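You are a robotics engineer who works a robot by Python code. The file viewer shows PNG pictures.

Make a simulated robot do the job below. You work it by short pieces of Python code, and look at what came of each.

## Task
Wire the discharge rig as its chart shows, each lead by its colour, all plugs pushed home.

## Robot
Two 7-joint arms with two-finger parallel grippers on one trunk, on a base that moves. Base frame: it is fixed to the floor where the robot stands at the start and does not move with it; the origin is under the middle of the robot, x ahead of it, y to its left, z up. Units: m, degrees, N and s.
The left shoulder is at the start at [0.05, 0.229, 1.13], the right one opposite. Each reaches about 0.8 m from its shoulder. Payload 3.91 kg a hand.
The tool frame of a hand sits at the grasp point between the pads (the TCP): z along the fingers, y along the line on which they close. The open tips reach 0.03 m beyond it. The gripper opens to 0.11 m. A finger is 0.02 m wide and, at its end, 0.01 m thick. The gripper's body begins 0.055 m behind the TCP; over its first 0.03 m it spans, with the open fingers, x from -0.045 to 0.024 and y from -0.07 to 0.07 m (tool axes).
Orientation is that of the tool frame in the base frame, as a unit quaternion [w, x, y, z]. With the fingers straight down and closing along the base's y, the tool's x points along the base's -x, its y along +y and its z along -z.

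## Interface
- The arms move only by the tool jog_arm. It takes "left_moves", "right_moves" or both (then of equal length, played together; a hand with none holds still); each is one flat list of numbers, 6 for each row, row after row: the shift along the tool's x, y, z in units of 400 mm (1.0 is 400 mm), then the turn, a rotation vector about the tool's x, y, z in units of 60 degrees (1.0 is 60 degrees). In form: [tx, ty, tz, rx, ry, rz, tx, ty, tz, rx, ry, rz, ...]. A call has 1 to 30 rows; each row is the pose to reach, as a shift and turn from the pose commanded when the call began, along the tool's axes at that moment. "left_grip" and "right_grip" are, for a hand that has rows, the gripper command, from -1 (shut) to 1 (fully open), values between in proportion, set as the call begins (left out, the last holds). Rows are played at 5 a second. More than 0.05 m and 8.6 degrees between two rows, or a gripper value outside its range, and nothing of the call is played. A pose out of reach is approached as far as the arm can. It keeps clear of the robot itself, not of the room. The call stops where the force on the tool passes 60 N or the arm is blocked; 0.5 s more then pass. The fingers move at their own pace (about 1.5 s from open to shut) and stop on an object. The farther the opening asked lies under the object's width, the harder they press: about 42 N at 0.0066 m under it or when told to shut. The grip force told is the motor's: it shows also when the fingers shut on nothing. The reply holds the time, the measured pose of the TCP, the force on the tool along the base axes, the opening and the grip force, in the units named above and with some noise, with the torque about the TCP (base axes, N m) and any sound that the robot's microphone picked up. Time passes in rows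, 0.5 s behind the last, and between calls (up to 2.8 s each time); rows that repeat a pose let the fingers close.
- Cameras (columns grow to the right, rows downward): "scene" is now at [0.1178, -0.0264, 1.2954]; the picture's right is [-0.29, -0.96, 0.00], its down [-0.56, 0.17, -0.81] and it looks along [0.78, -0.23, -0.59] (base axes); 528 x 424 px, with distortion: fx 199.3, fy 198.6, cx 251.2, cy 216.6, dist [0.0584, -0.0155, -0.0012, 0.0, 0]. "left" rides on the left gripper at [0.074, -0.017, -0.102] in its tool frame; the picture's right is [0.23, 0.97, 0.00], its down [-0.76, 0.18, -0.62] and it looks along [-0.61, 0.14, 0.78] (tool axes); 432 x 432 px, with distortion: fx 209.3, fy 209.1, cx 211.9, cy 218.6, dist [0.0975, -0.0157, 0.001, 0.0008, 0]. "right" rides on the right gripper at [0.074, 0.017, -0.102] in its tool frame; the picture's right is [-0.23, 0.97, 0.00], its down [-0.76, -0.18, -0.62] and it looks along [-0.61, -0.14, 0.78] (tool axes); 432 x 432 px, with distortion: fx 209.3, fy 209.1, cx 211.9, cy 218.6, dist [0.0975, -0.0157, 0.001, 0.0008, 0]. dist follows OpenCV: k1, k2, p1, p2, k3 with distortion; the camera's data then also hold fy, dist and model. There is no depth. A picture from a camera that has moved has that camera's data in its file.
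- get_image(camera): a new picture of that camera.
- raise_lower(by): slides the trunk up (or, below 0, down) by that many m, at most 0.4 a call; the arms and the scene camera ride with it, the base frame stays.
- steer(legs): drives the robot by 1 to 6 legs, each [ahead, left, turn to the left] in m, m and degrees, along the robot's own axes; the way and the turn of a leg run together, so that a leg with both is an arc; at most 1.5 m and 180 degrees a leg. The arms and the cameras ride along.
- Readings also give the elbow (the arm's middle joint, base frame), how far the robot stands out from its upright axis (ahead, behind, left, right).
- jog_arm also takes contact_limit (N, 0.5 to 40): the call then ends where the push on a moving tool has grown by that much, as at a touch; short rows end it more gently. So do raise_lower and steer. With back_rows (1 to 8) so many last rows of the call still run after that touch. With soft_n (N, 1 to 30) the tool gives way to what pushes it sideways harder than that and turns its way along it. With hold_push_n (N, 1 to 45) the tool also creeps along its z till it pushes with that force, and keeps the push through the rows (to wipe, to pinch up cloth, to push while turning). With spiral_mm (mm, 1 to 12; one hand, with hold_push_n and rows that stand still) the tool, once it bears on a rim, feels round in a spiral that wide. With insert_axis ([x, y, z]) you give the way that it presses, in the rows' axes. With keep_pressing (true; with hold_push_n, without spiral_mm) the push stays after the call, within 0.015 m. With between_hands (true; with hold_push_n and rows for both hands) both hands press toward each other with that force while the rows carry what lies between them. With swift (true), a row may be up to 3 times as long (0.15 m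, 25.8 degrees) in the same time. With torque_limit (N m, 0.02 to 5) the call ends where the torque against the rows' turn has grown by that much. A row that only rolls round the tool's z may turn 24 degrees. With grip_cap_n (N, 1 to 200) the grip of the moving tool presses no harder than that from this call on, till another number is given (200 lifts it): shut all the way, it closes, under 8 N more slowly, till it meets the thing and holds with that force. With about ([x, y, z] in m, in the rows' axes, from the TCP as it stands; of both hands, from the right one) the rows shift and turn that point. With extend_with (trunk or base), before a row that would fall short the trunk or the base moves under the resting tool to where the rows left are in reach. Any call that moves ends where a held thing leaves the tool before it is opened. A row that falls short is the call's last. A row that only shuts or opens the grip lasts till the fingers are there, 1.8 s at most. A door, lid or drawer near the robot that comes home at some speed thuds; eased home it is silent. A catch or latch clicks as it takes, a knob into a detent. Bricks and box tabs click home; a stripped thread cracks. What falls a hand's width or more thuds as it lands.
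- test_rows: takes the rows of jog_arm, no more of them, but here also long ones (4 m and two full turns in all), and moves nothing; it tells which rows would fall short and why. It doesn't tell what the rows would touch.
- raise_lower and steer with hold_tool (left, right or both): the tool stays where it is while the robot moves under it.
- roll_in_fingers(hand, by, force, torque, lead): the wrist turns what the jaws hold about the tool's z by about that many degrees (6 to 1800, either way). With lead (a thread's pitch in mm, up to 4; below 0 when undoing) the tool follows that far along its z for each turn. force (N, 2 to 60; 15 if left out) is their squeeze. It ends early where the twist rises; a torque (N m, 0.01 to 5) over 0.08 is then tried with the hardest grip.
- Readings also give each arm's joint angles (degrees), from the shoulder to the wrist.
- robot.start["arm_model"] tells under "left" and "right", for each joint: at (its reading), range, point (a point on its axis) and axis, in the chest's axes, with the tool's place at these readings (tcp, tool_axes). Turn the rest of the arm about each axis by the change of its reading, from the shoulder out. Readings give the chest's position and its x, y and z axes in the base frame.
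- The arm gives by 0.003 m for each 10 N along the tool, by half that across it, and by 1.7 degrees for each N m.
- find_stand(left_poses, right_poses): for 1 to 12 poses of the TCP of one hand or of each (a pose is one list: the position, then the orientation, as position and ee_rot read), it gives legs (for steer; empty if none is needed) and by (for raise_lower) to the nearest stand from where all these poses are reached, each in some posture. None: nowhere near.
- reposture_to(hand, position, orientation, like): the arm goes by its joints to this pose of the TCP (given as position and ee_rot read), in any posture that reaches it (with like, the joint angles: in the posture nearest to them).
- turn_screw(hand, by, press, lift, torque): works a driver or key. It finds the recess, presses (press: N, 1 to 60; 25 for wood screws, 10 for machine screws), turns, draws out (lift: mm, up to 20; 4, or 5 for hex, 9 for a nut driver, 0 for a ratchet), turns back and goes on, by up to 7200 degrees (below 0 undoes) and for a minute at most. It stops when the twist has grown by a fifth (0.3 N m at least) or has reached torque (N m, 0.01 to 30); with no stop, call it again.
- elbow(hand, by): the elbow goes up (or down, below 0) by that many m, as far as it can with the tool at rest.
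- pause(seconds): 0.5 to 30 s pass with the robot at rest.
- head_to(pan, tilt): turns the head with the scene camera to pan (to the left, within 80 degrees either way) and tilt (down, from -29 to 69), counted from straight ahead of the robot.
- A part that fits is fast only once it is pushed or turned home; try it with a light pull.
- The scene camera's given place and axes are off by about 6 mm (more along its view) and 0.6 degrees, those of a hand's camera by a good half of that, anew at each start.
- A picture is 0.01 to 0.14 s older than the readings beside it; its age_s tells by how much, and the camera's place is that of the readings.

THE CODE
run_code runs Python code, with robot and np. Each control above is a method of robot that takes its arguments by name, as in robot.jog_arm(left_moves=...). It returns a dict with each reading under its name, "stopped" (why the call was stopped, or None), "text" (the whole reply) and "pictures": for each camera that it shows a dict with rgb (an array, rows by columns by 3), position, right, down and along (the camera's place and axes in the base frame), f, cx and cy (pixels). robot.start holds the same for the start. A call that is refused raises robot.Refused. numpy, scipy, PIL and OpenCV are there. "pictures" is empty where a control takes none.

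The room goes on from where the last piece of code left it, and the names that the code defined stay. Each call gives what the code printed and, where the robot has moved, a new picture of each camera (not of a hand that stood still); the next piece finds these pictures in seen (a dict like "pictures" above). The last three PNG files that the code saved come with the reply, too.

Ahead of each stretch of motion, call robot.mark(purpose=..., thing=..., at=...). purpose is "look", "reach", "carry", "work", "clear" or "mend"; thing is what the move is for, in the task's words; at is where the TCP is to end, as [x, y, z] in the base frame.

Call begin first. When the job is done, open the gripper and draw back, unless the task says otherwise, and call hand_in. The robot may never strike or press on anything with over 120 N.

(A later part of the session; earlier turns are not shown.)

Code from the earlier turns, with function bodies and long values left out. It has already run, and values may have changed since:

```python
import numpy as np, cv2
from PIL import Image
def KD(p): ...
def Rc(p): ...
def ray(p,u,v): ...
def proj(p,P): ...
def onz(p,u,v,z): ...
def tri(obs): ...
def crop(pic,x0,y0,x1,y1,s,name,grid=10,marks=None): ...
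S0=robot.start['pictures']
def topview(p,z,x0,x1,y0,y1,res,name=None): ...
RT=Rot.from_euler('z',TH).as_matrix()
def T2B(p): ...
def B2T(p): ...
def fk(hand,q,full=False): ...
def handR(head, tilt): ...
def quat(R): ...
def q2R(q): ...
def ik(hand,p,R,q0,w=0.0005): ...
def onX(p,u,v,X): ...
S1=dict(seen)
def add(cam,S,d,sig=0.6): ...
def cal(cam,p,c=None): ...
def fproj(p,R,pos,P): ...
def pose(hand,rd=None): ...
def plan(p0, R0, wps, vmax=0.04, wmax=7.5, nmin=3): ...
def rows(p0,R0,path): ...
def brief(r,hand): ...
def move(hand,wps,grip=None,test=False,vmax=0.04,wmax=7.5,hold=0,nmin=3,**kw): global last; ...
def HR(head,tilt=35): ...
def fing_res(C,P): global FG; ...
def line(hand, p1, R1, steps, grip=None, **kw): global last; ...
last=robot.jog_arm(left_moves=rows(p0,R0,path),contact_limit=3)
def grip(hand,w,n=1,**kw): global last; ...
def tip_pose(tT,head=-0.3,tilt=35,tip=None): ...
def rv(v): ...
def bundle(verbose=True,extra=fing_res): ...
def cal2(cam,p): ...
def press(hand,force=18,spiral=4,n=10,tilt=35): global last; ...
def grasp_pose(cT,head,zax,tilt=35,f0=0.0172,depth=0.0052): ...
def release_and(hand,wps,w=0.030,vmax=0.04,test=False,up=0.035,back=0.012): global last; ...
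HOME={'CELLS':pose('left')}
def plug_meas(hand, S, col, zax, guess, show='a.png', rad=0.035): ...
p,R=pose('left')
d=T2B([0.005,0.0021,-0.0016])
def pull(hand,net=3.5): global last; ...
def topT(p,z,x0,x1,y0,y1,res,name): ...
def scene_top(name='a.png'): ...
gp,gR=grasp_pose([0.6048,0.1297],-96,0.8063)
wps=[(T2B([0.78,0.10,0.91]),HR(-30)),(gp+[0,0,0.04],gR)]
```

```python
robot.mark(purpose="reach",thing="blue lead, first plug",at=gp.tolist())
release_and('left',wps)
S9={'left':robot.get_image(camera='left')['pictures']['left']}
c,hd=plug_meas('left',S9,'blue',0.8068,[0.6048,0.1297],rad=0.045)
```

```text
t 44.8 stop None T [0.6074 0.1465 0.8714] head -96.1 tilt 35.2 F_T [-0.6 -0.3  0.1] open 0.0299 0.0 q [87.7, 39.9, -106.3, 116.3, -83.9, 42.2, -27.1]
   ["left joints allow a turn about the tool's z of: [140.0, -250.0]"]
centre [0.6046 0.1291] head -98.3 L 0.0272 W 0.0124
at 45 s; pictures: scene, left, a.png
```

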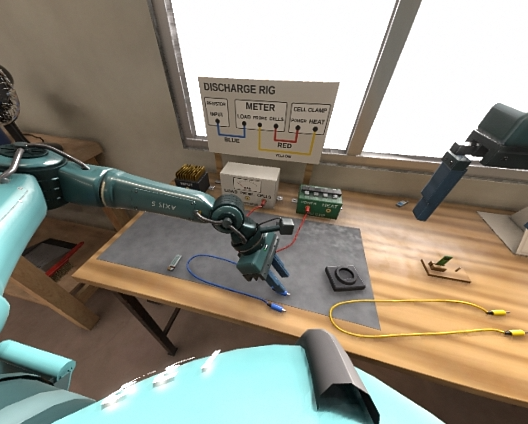

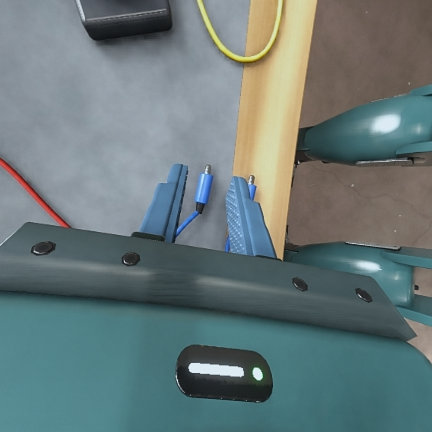

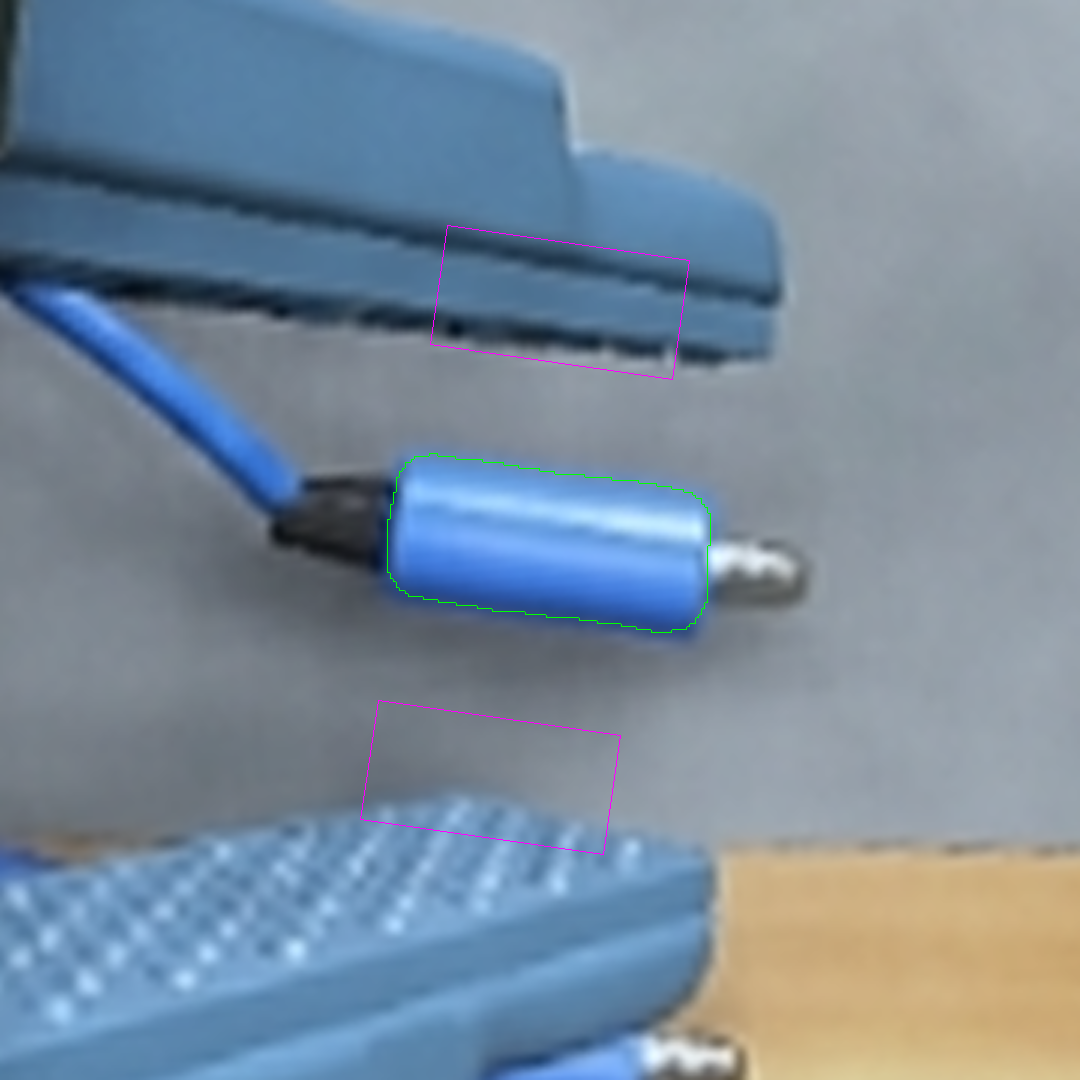

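```python
def take(hand,c,hd,zax,thing,**kw):
    gp,gR=grasp_pose(c,hd,zax,**kw)
    robot.mark(purpose="reach",thing=thing,at=gp.tolist())
    move(hand,[(gp,gR)],vmax=0.012);print(B2T(gp))
    assert abs(last[hand+'_wrist_force'][2])<4 and not last['stopped']
    grip(hand,0.0)
    crop(robot.get_image(camera=hand)['pictures'][hand],175,140,250,230,10,'a.png',5)
    return pose(hand)[0][2]
zg=take('left',c,-97.8,0.8063,"blue lead, first plug")
print(onX(cal2('scene',S1['scene']),187.7,189.7,0.9222),onX(cal2('scene',S0['scene']),148,191.3,0.9222),onX(cal2('scene',S1['scene']),231,196.6,0.921))
```

```text
t 46.3 stop None T [0.6053 0.147  0.8315] head -97.5 tilt 34.8 F_T [ 0.2  0.4 -0.5] open 0.0299 0.1 q [83.1, 38.3, -108.1, 112.9, -86.3, 40.1, -30.5]
   ["left joints allow a turn about the tool's z of: [140.0, -250.0]"]
[0.607  0.1461 0.8314]
t 47.2 stop None T [0.6053 0.147  0.8315] head -97.5 tilt 34.8 F_T [-0.1 -0.1  1.1] open 0.011 42.4 q [83.1, 38.3, -108.1, 112.9, -86.3, 40.1, -30.5]
   ["left joints allow a turn about the tool's z of: [140.0, -250.0]"]
[0.9222 0.5392 0.8364] [0.9222 0.5391 0.8345] [0.921  0.3619 0.8357]
at 47 s; pictures: scene, left, a.png
```

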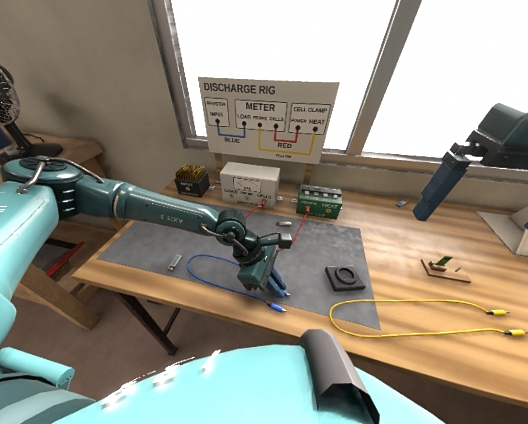

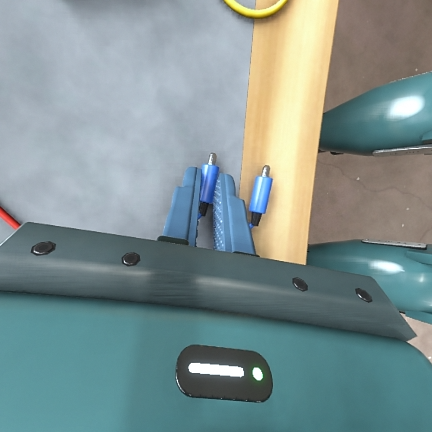

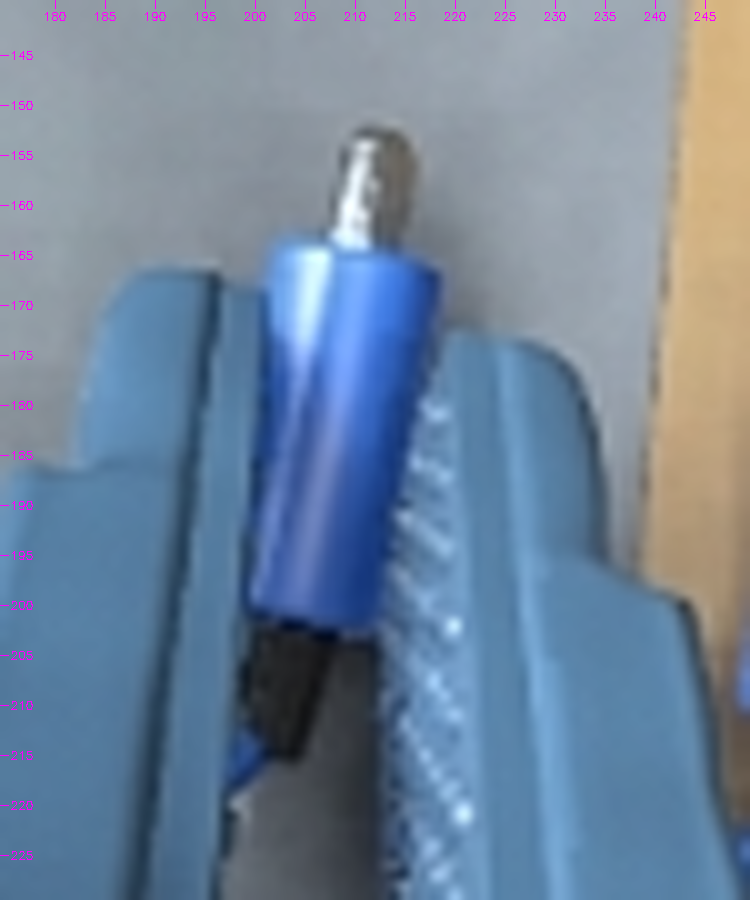

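```python
pre=(T2B([0.873,0.5388,zg+0.029]),HR(-0.4))
wps=[(T2B([0.615,0.155,0.885]),HR(-93)),(T2B([0.72,0.26,0.975]),HR(-52)),(T2B([0.825,0.45,0.925]),HR(-13)),(T2B([0.855,0.528,0.872]),HR(-2)),pre]
p0,R0=pose('left');tr=robot.test_rows(left_moves=rows(p0,R0,plan(p0,R0,wps,0.035)))['text'];print(tr)
assert 'every row' in tr
robot.mark(purpose="carry",thing="blue lead to INPUT",at=pre[0].tolist())
move('left',wps,vmax=0.035);print(B2T(pre[0]))
S10={'left':robot.get_image(camera='left')['pictures']['left']}
crop(S10['left'],170,110,260,195,10,'a.png',5)
scene_top('b.png')
```

```text
every row is in reach
t 51.5 stop None T [0.8743 0.5386 0.8593] head -0.6 tilt 35.4 F_T [-0.2 -0.4  0.1] open 0.011 41.7 q [88.5, 54.1, -109.2, 69.2, -95.8, 36.7, 20.9]
   ["left joints allow a turn about the tool's z of: [190.0, -150.0]"]
[0.873  0.5388 0.8605]
at 51 s; pictures: scene, left, a.png, b.png
```

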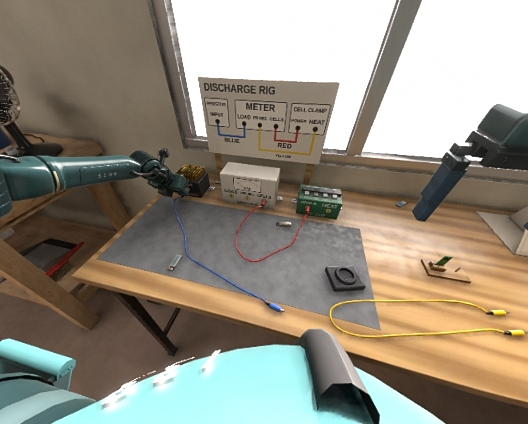

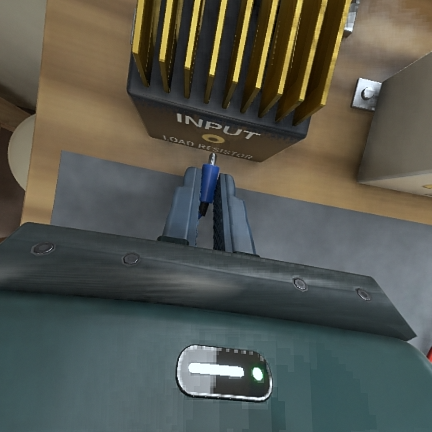

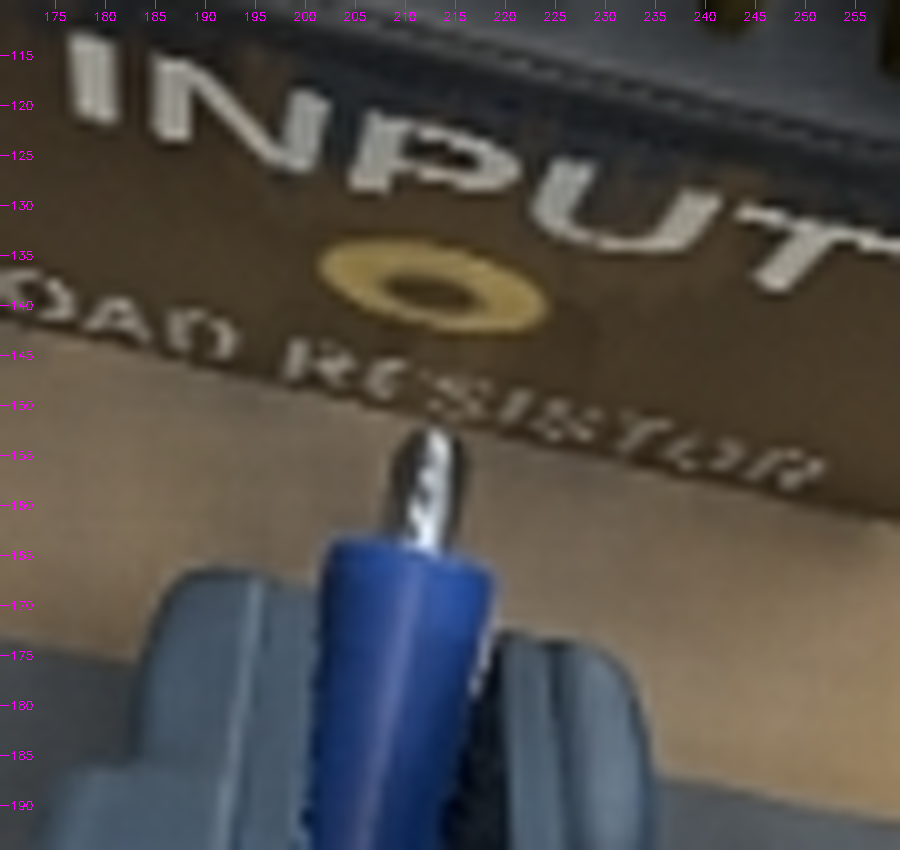

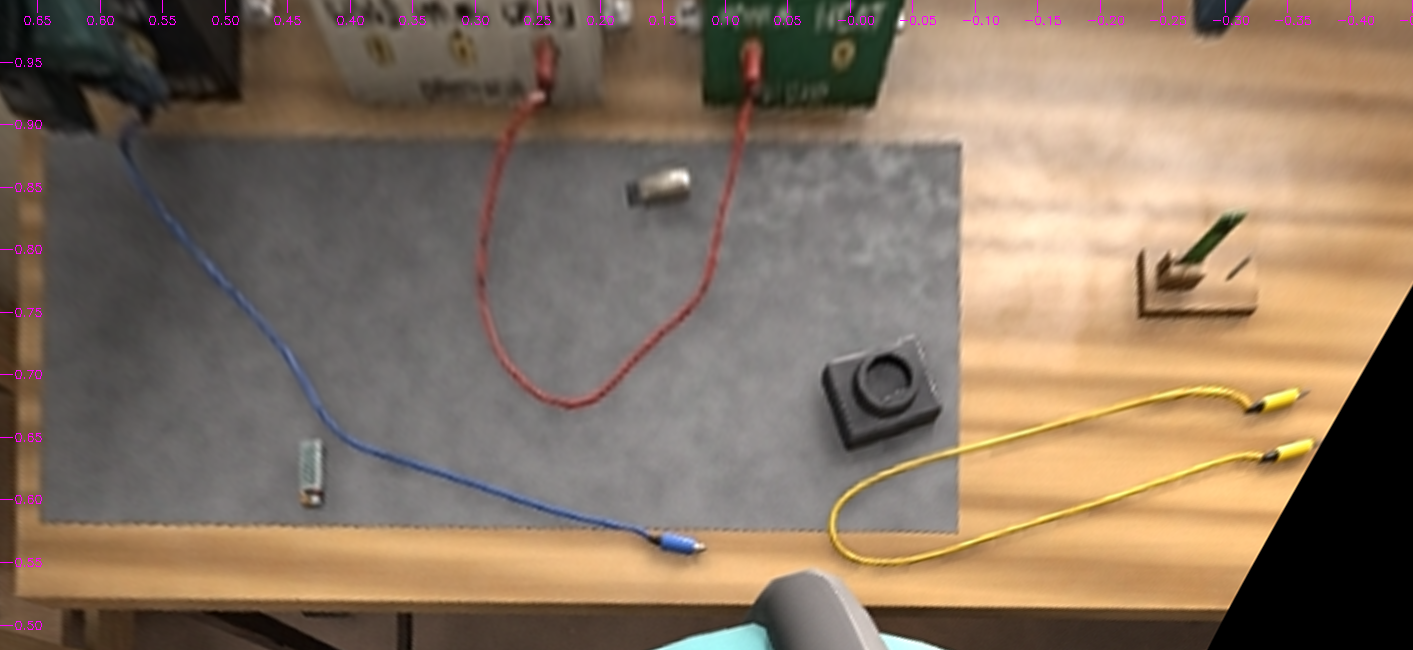

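```python
def offset(hand,pic,tip,sock,zg,zax=0.8068):
    P=cal2(hand,pic);p,R=pose(hand);zt=p[2]-(zg-zax)
    t=B2T(onz(P,*tip,zt));so=B2T(onz(P,*sock,zt));print('tip',t,'socket',so,'d',so-t);return so-t
d=offset('left',S10['left'],(213.3,152),(212.6,138.5),zg)
p,R=pose('left');mv=T2B([d[0]-0.003,d[1],zg+0.0288-p[2]]);print(B2T(mv))
robot.mark(purpose="work",thing="blue plug into INPUT",at=(p+mv+T2B([0.012,0,0])).tolist())
line('left',p+mv,R,[0.5,1])
crop(robot.get_image(camera='left')['pictures']['left'],170,120,260,200,10,'a.png',5)
press('left')
crop(robot.get_image(camera='left')['pictures']['left'],170,130,260,230,9,'b.png',5)
```

```text
tip [0.9154 0.5378 0.8346] socket [0.9243 0.5399 0.8346] d [0.0089 0.0021 0.    ]
[0.0059 0.0021 0.001 ]
t 52.2 stop None T [0.8818 0.5402 0.861 ] head -0.7 tilt 35.4 F_T [-0.1 -0.  -0.5] open 0.011 41.9 q [88.2, 53.1, -108.7, 67.2, -94.4, 36.9, 19.1]
   ["left joints allow a turn about the tool's z of: [190.0, -150.0]"]
t 55.8 stop stopped in row 10 (left hand): it sank and bears again, or is held from two sides; the commanded pose is now the measured one T [0.895  0.5403 0.8634] head -0.5 tilt 32.3 F_T [-4.5  0.6  2.6] open 0.011 41.9 q [87.3, 48.8, -106.7, 59.5, -88.9, 41.2, 12.9]
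   ["left joints allow a turn about the tool's z of: [180.0, -160.0]", 'the left tool went since the first touch: [0.0074, -0.0029, 0.0015]', 'heard: snap', 'stopped in row 10 (left hand): it sank and bears again, or is held from two sides; the commanded pose is now the measured one']
went [13.2  0.1  2.4]
at 56 s; pictures: scene, left, a.png, b.png
```

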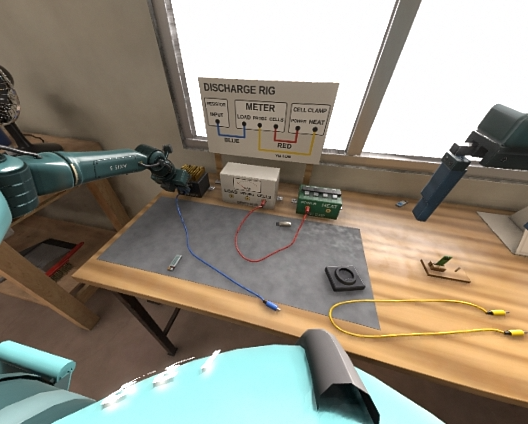

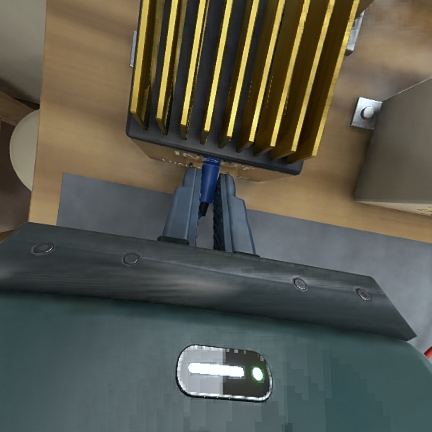

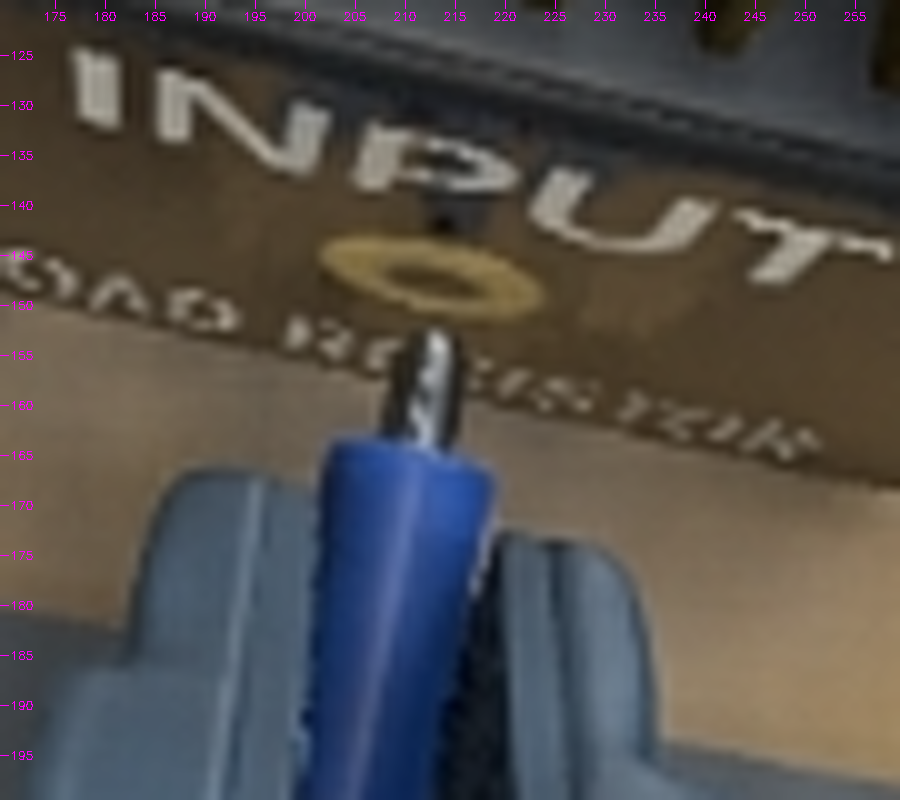

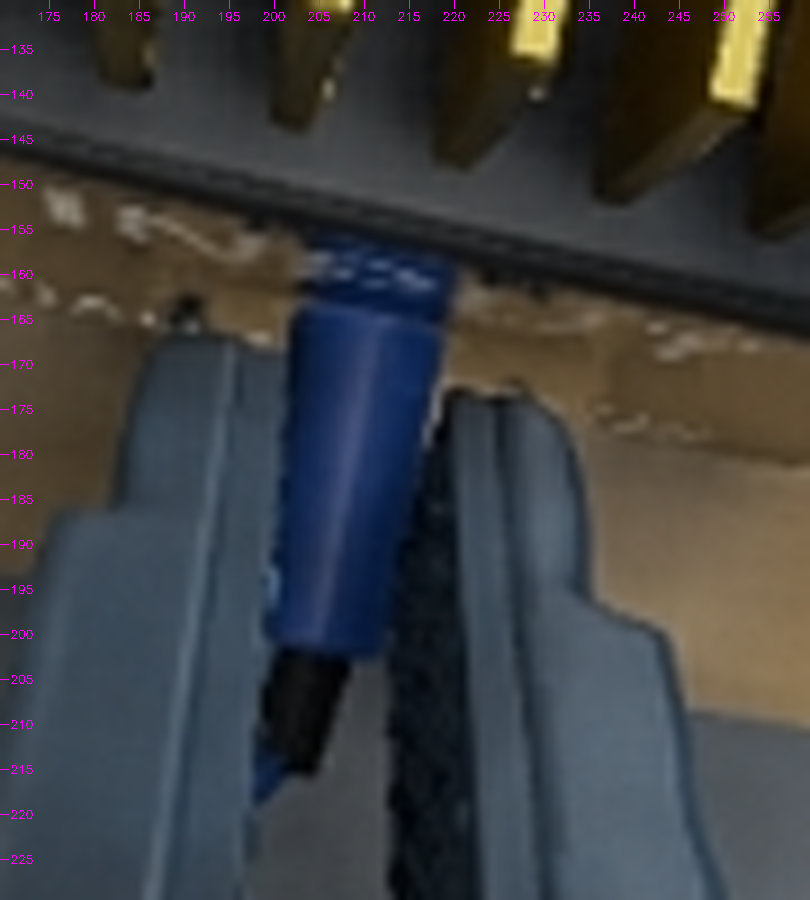

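```python
robot.mark(purpose="work",thing="blue plug in INPUT, light pull",at=pose('left')[0].tolist())
pull('left');HOME['INPUT']=pose('left')
Sx={'scene':robot.get_image(camera='scene')['pictures']['scene']}
topT(cal('scene',Sx['scene']),0.806,0.5,0.7,0.05,0.3,0.00025,'a.png')
```

```text
t 57.0 stop None T [0.8946 0.5403 0.8629] head -0.6 tilt 33.1 F_T [7.2 1.2 0.5] open 0.011 41.7 q [87.4, 49.5, -106.9, 60.8, -90.1, 40.2, 14.1]
   ["left joints allow a turn about the tool's z of: [180.0, -160.0]"]
went [-0.4 -0.  -0.5]
at 57 s; pictures: scene, a.png
```

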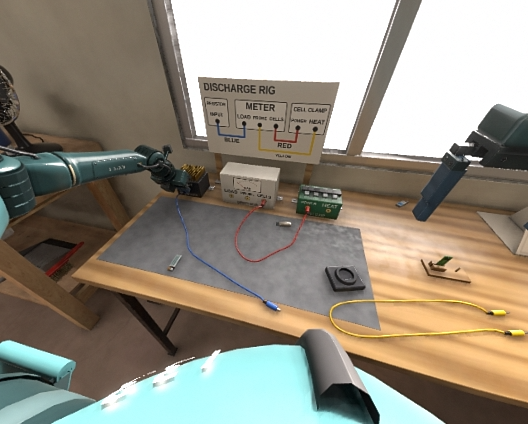

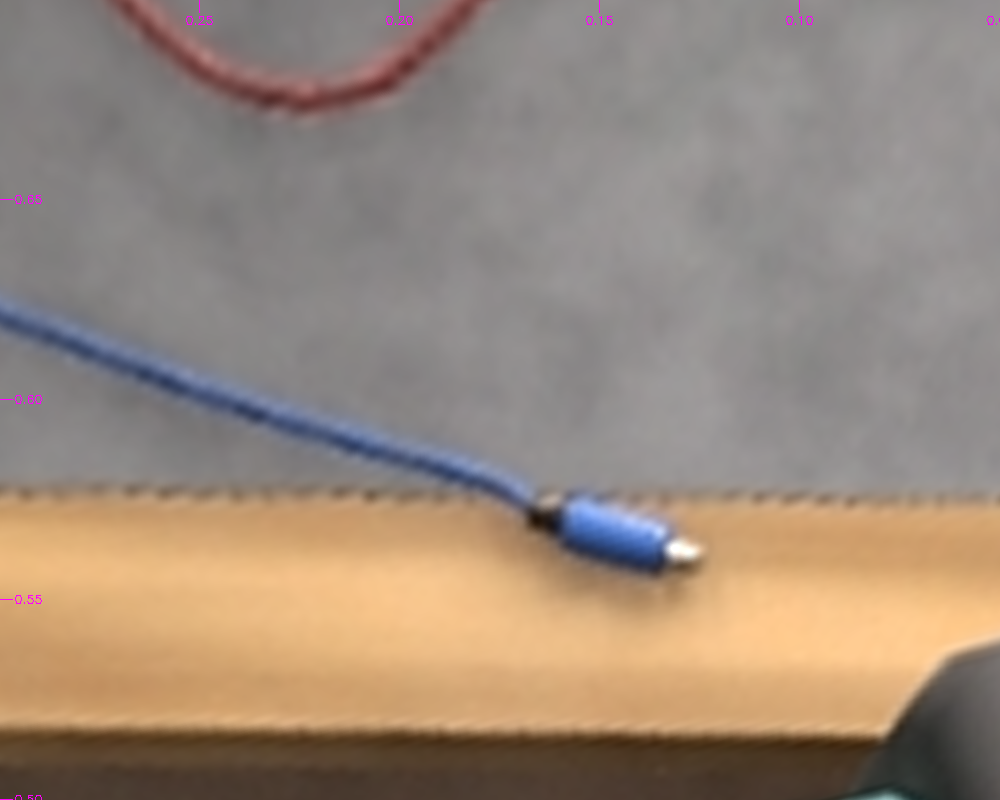

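```python
def release_and(hand,wps,w=0.030,vmax=0.04,up=0.035,back=0.012,cmd=None):
    global last
    p0,R0=cmd or pose(hand);pm=pose(hand)[0]
    path=[(pm,R0)]*3+plan(pm,R0,[(pm+T2B([-back,0,up]),R0)]+wps,vmax)
    a={hand+'_moves':rows(p0,R0,path)}
    tr=robot.test_rows(**a)['text'];print(len(path),tr);assert 'every row' in tr
    last=robot.jog_arm(**a,**{hand+'_grip':float(w/0.055-1)});brief(last,hand);return last
gp,gR=grasp_pose([0.5665,0.146],-103,0.8063)
wps=[(T2B([0.76,0.40,0.93]),HR(-40)),(gp+[0,0,0.04],gR)]
robot.mark(purpose="reach",thing="blue lead, second plug",at=gp.tolist())
release_and('left',wps,cmd=(T2B([0.890,0.5403,0.8634]),HR(-0.5,32.3)))
S11={'left':robot.get_image(camera='left')['pictures']['left']}
c,hd=plug_meas('left',S11,'blue',0.8068,[0.5665,0.146],rad=0.04)
```

```text
20 every row is in reach
t 61.4 stop None T [0.5705 0.162  0.8705] head -103.1 tilt 35.0 F_T [-0.1  0.6  0.4] open 0.0299 0.2 q [84.6, 44.0, -104.9, 121.7, -84.7, 45.2, -33.1]
   ["left joints allow a turn about the tool's z of: [140.0, -250.0]"]
centre [0.5655 0.149 ] head -112.2 L 0.0272 W 0.0117
at 61 s; pictures: scene, left, a.png
```

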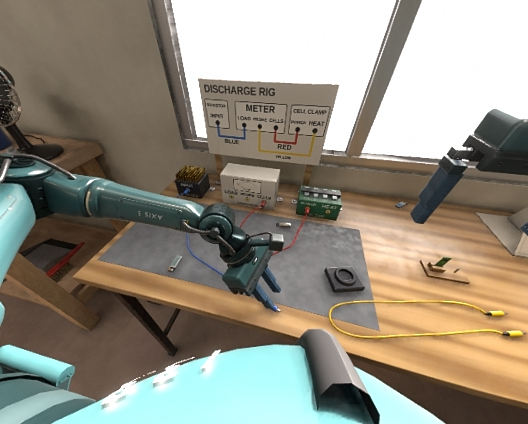

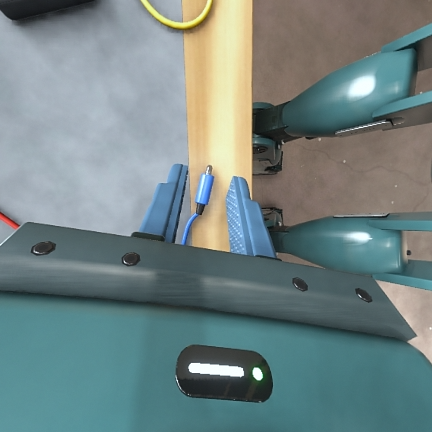

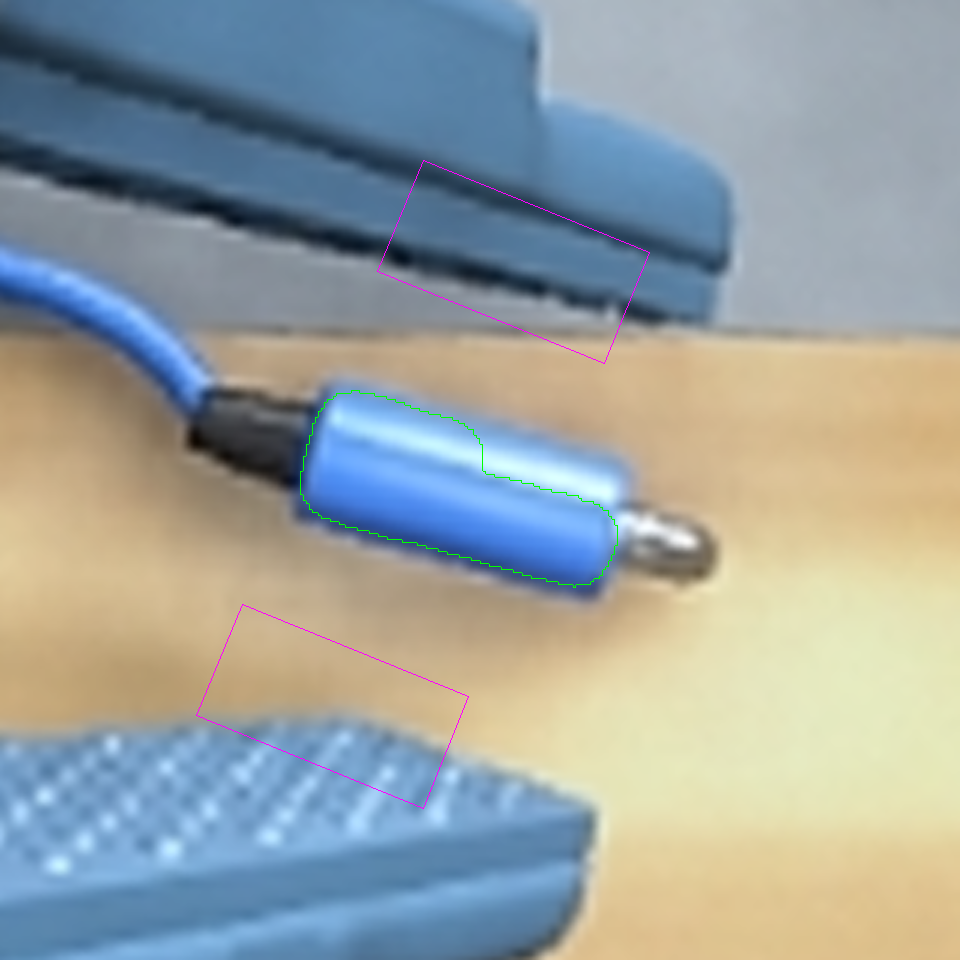

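```python
zg=take('left',[0.5659,0.1473],-106,0.8060,"blue lead, second plug")
```

```text
t 62.8 stop None T [0.5708 0.1638 0.8294] head -105.9 tilt 35.3 F_T [ 1.2 -1.8  1.3] open 0.0298 0.1 q [79.6, 42.7, -106.5, 117.4, -85.6, 43.4, -40.1]
   ["left joints allow a turn about the tool's z of: [130.0, -250.0]"]
[0.5706 0.1638 0.8311]
t 63.5 stop None T [0.5694 0.1651 0.8304] head -105.9 tilt 35.2 F_T [-1.3  1.6  4.4] open 0.0109 42.2 q [79.5, 42.8, -106.5, 117.6, -85.7, 43.4, -40.0]
   ["left joints allow a turn about the tool's z of: [130.0, -250.0]"]
at 64 s; pictures: scene, left, a.png
```

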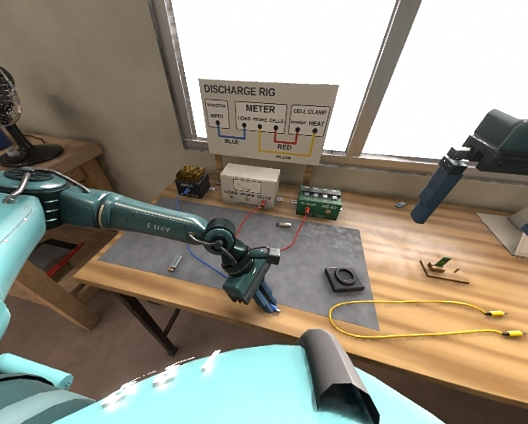

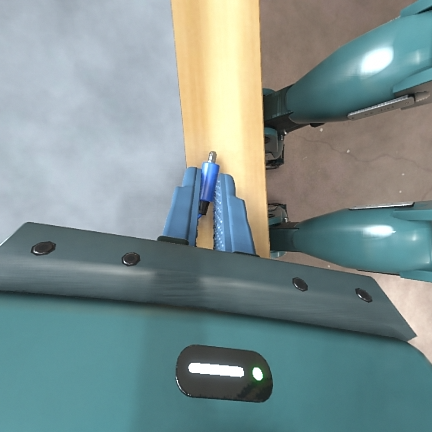

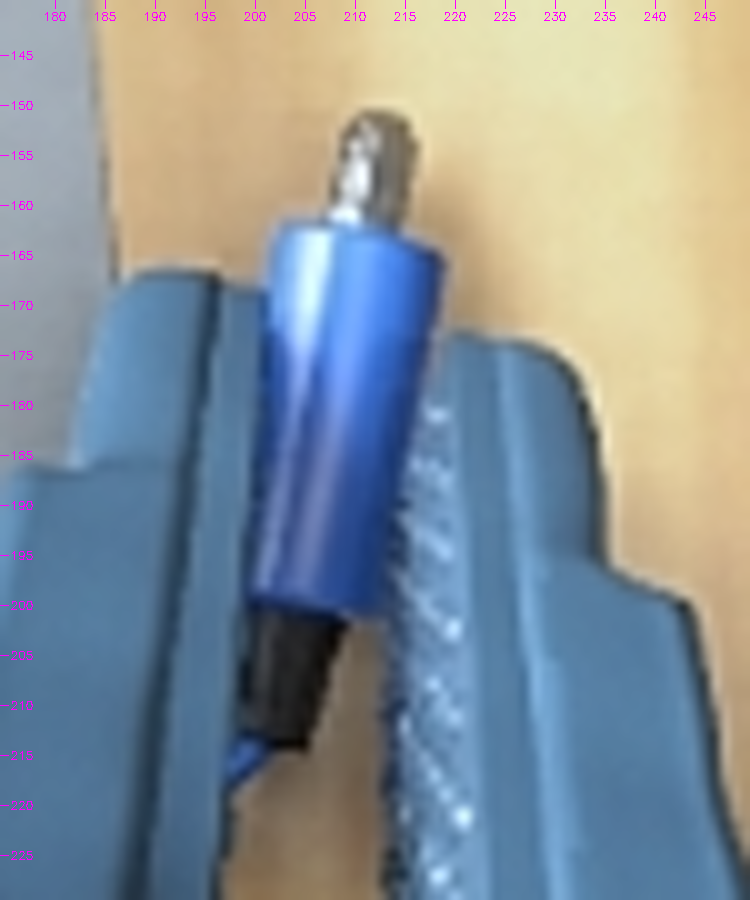

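```python
pre=(T2B([0.8724,0.3616,0.8597]),HR(-0.4))
wps=[(T2B([0.578,0.168,0.885]),HR(-100)),(T2B([0.68,0.235,1.02]),HR(-58)),(T2B([0.79,0.34,0.965]),HR(-14)),(T2B([0.85,0.361,0.878]),HR(-1)),pre]
p0,R0=pose('left');tr=robot.test_rows(left_moves=rows(p0,R0,plan(p0,R0,wps,0.035)))['text'];print(tr)
assert 'every row' in tr
robot.mark(purpose="carry",thing="blue lead to LOAD",at=pre[0].tolist())
move('left',wps,vmax=0.035);print(B2T(pre[0]))
S12={'left':robot.get_image(camera='left')['pictures']['left']}
crop(S12['left'],170,110,330,195,8,'a.png',5)
scene_top('b.png')
```

```text
every row is in reach
t 67.8 stop None T [0.8723 0.3613 0.8602] head -0.7 tilt 34.9 F_T [-0.3 -0.2 -0.4] open 0.0109 41.9 q [86.4, 40.2, -105.8, 81.2, -120.2, 48.0, 56.2]
   ["left joints allow a turn about the tool's z of: [240.0, -160.0]"]
[0.8724 0.3616 0.8597]
at 68 s; pictures: scene, left, a.png, b.png
```

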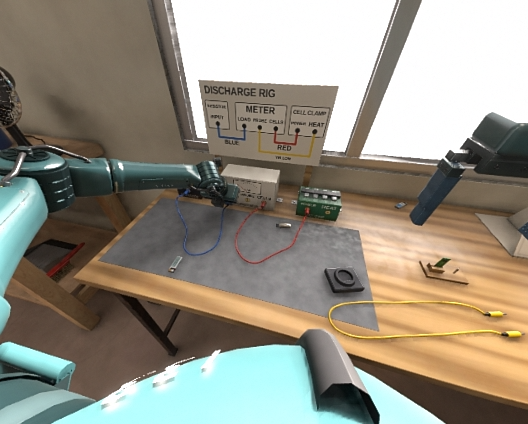

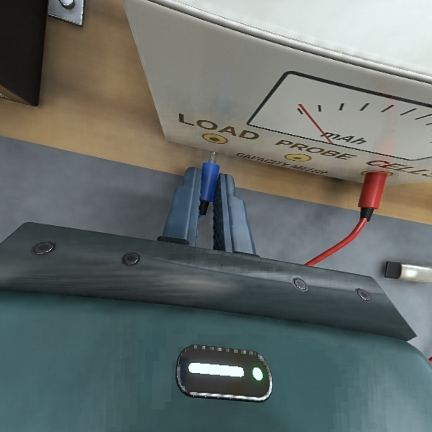

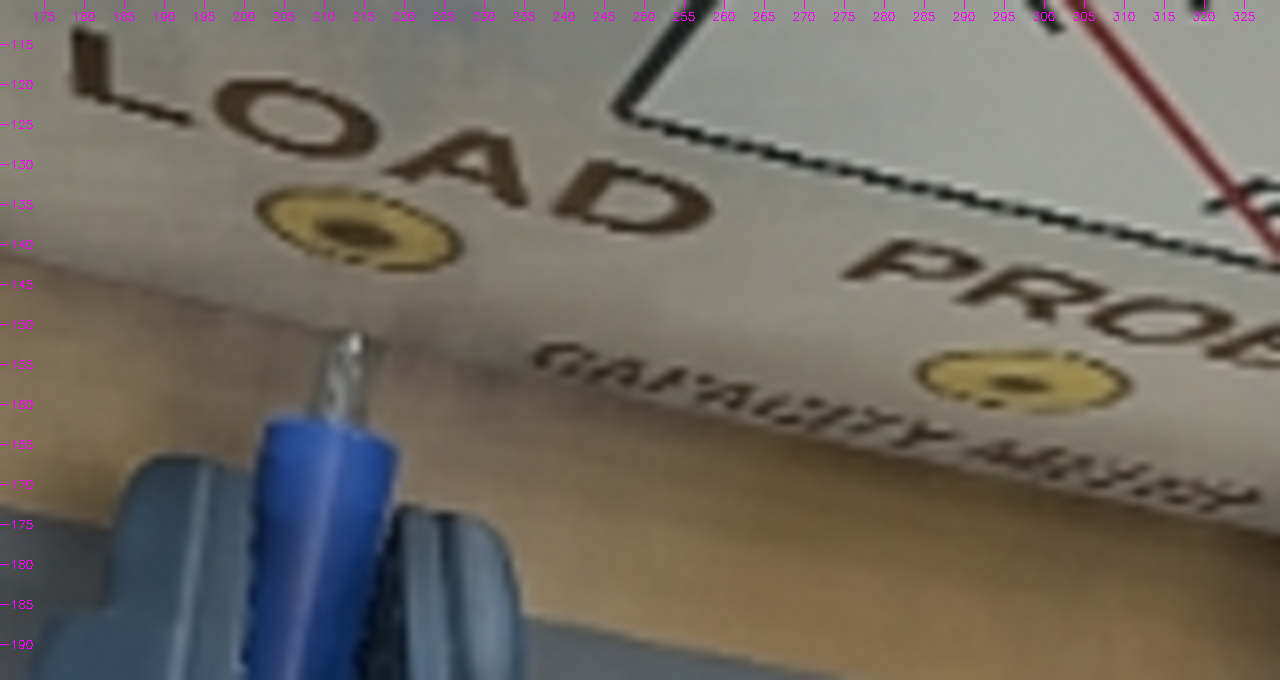

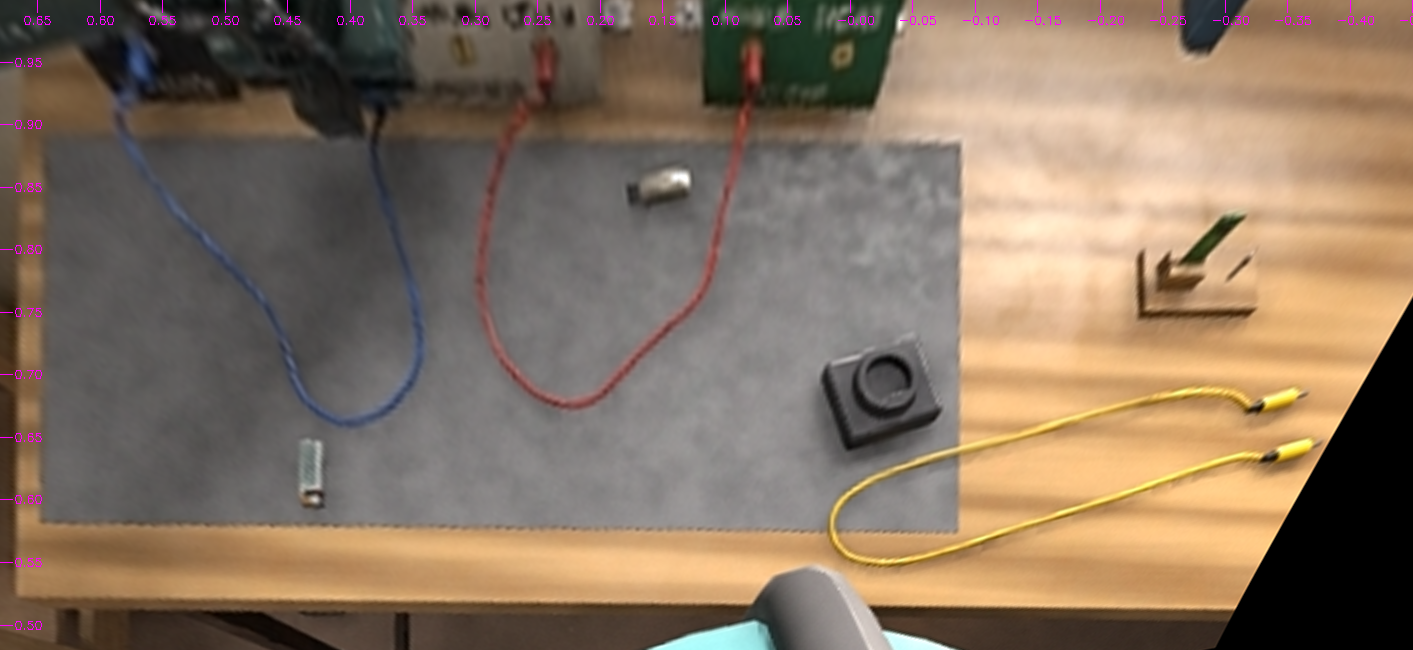

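```python
d=offset('left',S12['left'],(213.3,150.7),(214.2,138.4),0.8302,0.8062)
p,R=pose('left')
robot.mark(purpose="work",thing="blue plug into LOAD",at=(p+T2B([d[0]+0.009,0,0])).tolist())
if abs(d[1])>0.001: line('left',p+T2B([d[0]-0.003,d[1],0]),R,[0.5,1])
press('left')
crop(robot.get_image(camera='left')['pictures']['left'],170,130,260,230,9,'b.png',5)
```

```text
tip [0.9122 0.362  0.8362] socket [0.9203 0.3629 0.8362] d [0.0081 0.0009 0.    ]
t 71.8 stop stopped in row 10 (left hand): it sank and bears again, or is held from two sides; the commanded pose is now the measured one T [0.8911 0.3619 0.8602] head -1.0 tilt 32.8 F_T [-4.7  1.3  1. ] open 0.0108 42.3 q [86.1, 36.4, -104.7, 73.7, -114.5, 49.0, 49.6]
   ["left joints allow a turn about the tool's z of: [230.0, -130.0]", 'the left tool went since the first touch: [0.007, -0.0028, 0.0011]', 'heard: snap', 'stopped in row 10 (left hand): it sank and bears again, or is held from two sides; the commanded pose is now the measured one']
went [18.8  0.6  0. ]
at 72 s; pictures: scene, left, b.png
```

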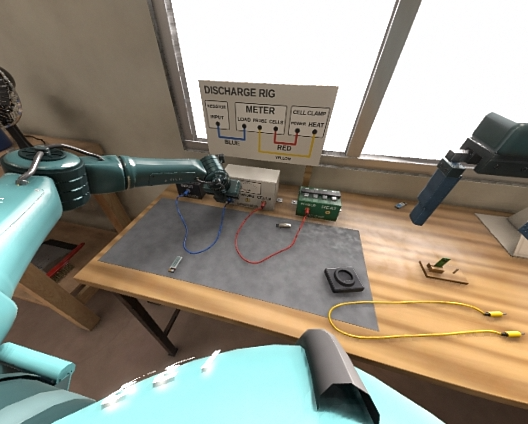

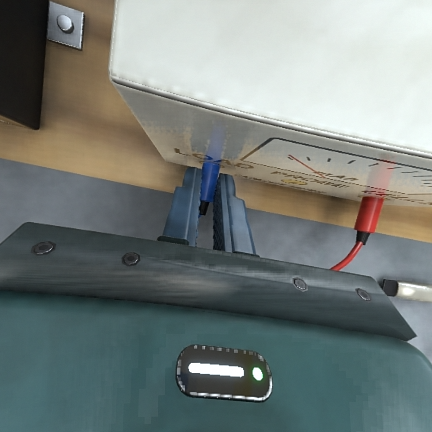

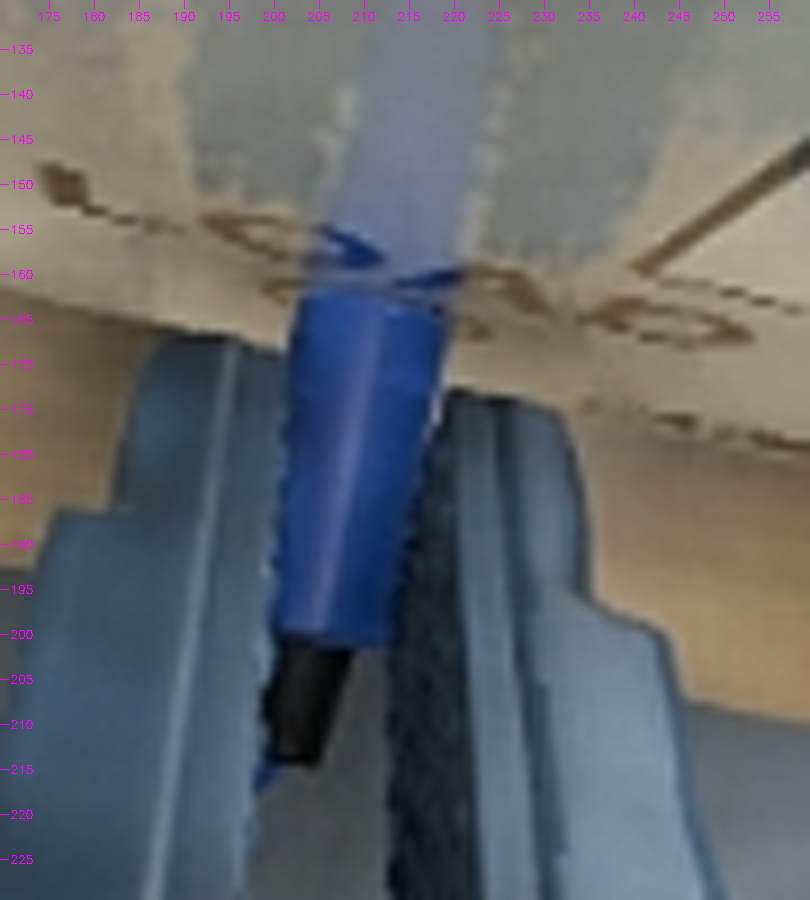

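```python
def pull(hand,net=3.5):
    global last,CMD
    p0,R0=pose(hand);f=T2B([1,0,0]);F0=-B2T(last[hand+'_wrist_force'])[0];lim=float(np.clip(net+max(F0,0),2,9));dist=lim/2.3*0.001
    path=[(p0-f*dist*t,R0) for t in (0.4,0.75,1,1)]
    last=robot.jog_arm(**{hand+'_moves':rows(p0,R0,path)},contact_limit=lim+1.5);brief(last,hand)
    CMD=None if last['stopped'] else path[-1]
    print('went',np.round(B2T(pose(hand)[0]-p0)*1000,1));return last
robot.mark(purpose="work",thing="blue plug in LOAD, light pull",at=pose('left')[0].tolist())
pull('left');HOME['LOAD']=pose('left')
add('left',S12,{'LOAD':(214.2,138.4),'PROBE':(297.1,157.4)},0.5)
crop(S1['right'],65,135,125,185,14,'a.png',5)
crop(S1['scene'],470,295,528,345,14,'b.png',5)
st=np.array([0.24,0.24,1.13]);q=np.array(last['right_joint angles'])
for k,(X,Y,Z,h,t) in {'turn':(0.66,-0.18,1.08,50,15),'mid':(0.67,-0.26,0.97,-10,25),'y_far':(0.675,-0.328,0.831,-72,35),'hi':(0.62,-0.1,1.12,-45,35),'hi2':(0.65,0.07,1.14,-20,35),'HEAT':(0.885,0.0145,0.86,0,35),'y_near':(0.635,-0.34,0.831,-72,35),'hi3':(0.65,0.15,1.14,-10,35),'PROBE':(0.885,0.30,0.86,0,35)}.items():
    q,e=ik('right',np.array([X,Y,Z])-st,handR(h,t),q);print(k,np.round(q),round(e,3))
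print(B2T(last['chest position']),B2T(onz(cal('scene',S1['scene']),30,155,0.85)),B2T(onz(cal('scene',S1['scene']),100,146,0.85)))
```

```text
t 72.8 stop None T [0.8909 0.3619 0.8599] head -0.9 tilt 33.3 F_T [4.3 0.7 1.4] open 0.0108 42.0 q [86.1, 36.7, -104.8, 74.4, -115.4, 48.8, 50.6]
   ["left joints allow a turn about the tool's z of: [230.0, -130.0]"]
went [-0.2 -0.1 -0.3]
turn [ 69.  76. -39.  98. -83. 107. -27.] 0.0
mid [ 27.  96. -29. 107. -96.  64.  27.] 0.0
y_far [  33.   74.  -48.   94. -140.   79.   95.] 0.0
hi [ 112.   70.  -82.  130. -101.  115.   96.] 0.0
hi2 [111.  42. -77. 124. -97. 110.  97.] 0.0
HEAT [  66.   36.  -72.   78. -133.   62.   45.] 0.0
y_near [  24.   83.  -45.  100. -137.   73.  100.] 0.0
hi3 [117.  31. -84. 120. -94. 101.  97.] 0.0
PROBE [  78.   -7.  -93.   46. -130.   63.   65.] 0.0
[0.2404 0.1173 1.1315] [0.9806 1.3474 0.85  ] [1.1495 1.1307 0.85  ]
at 73 s; pictures: scene, a.png, b.png
```

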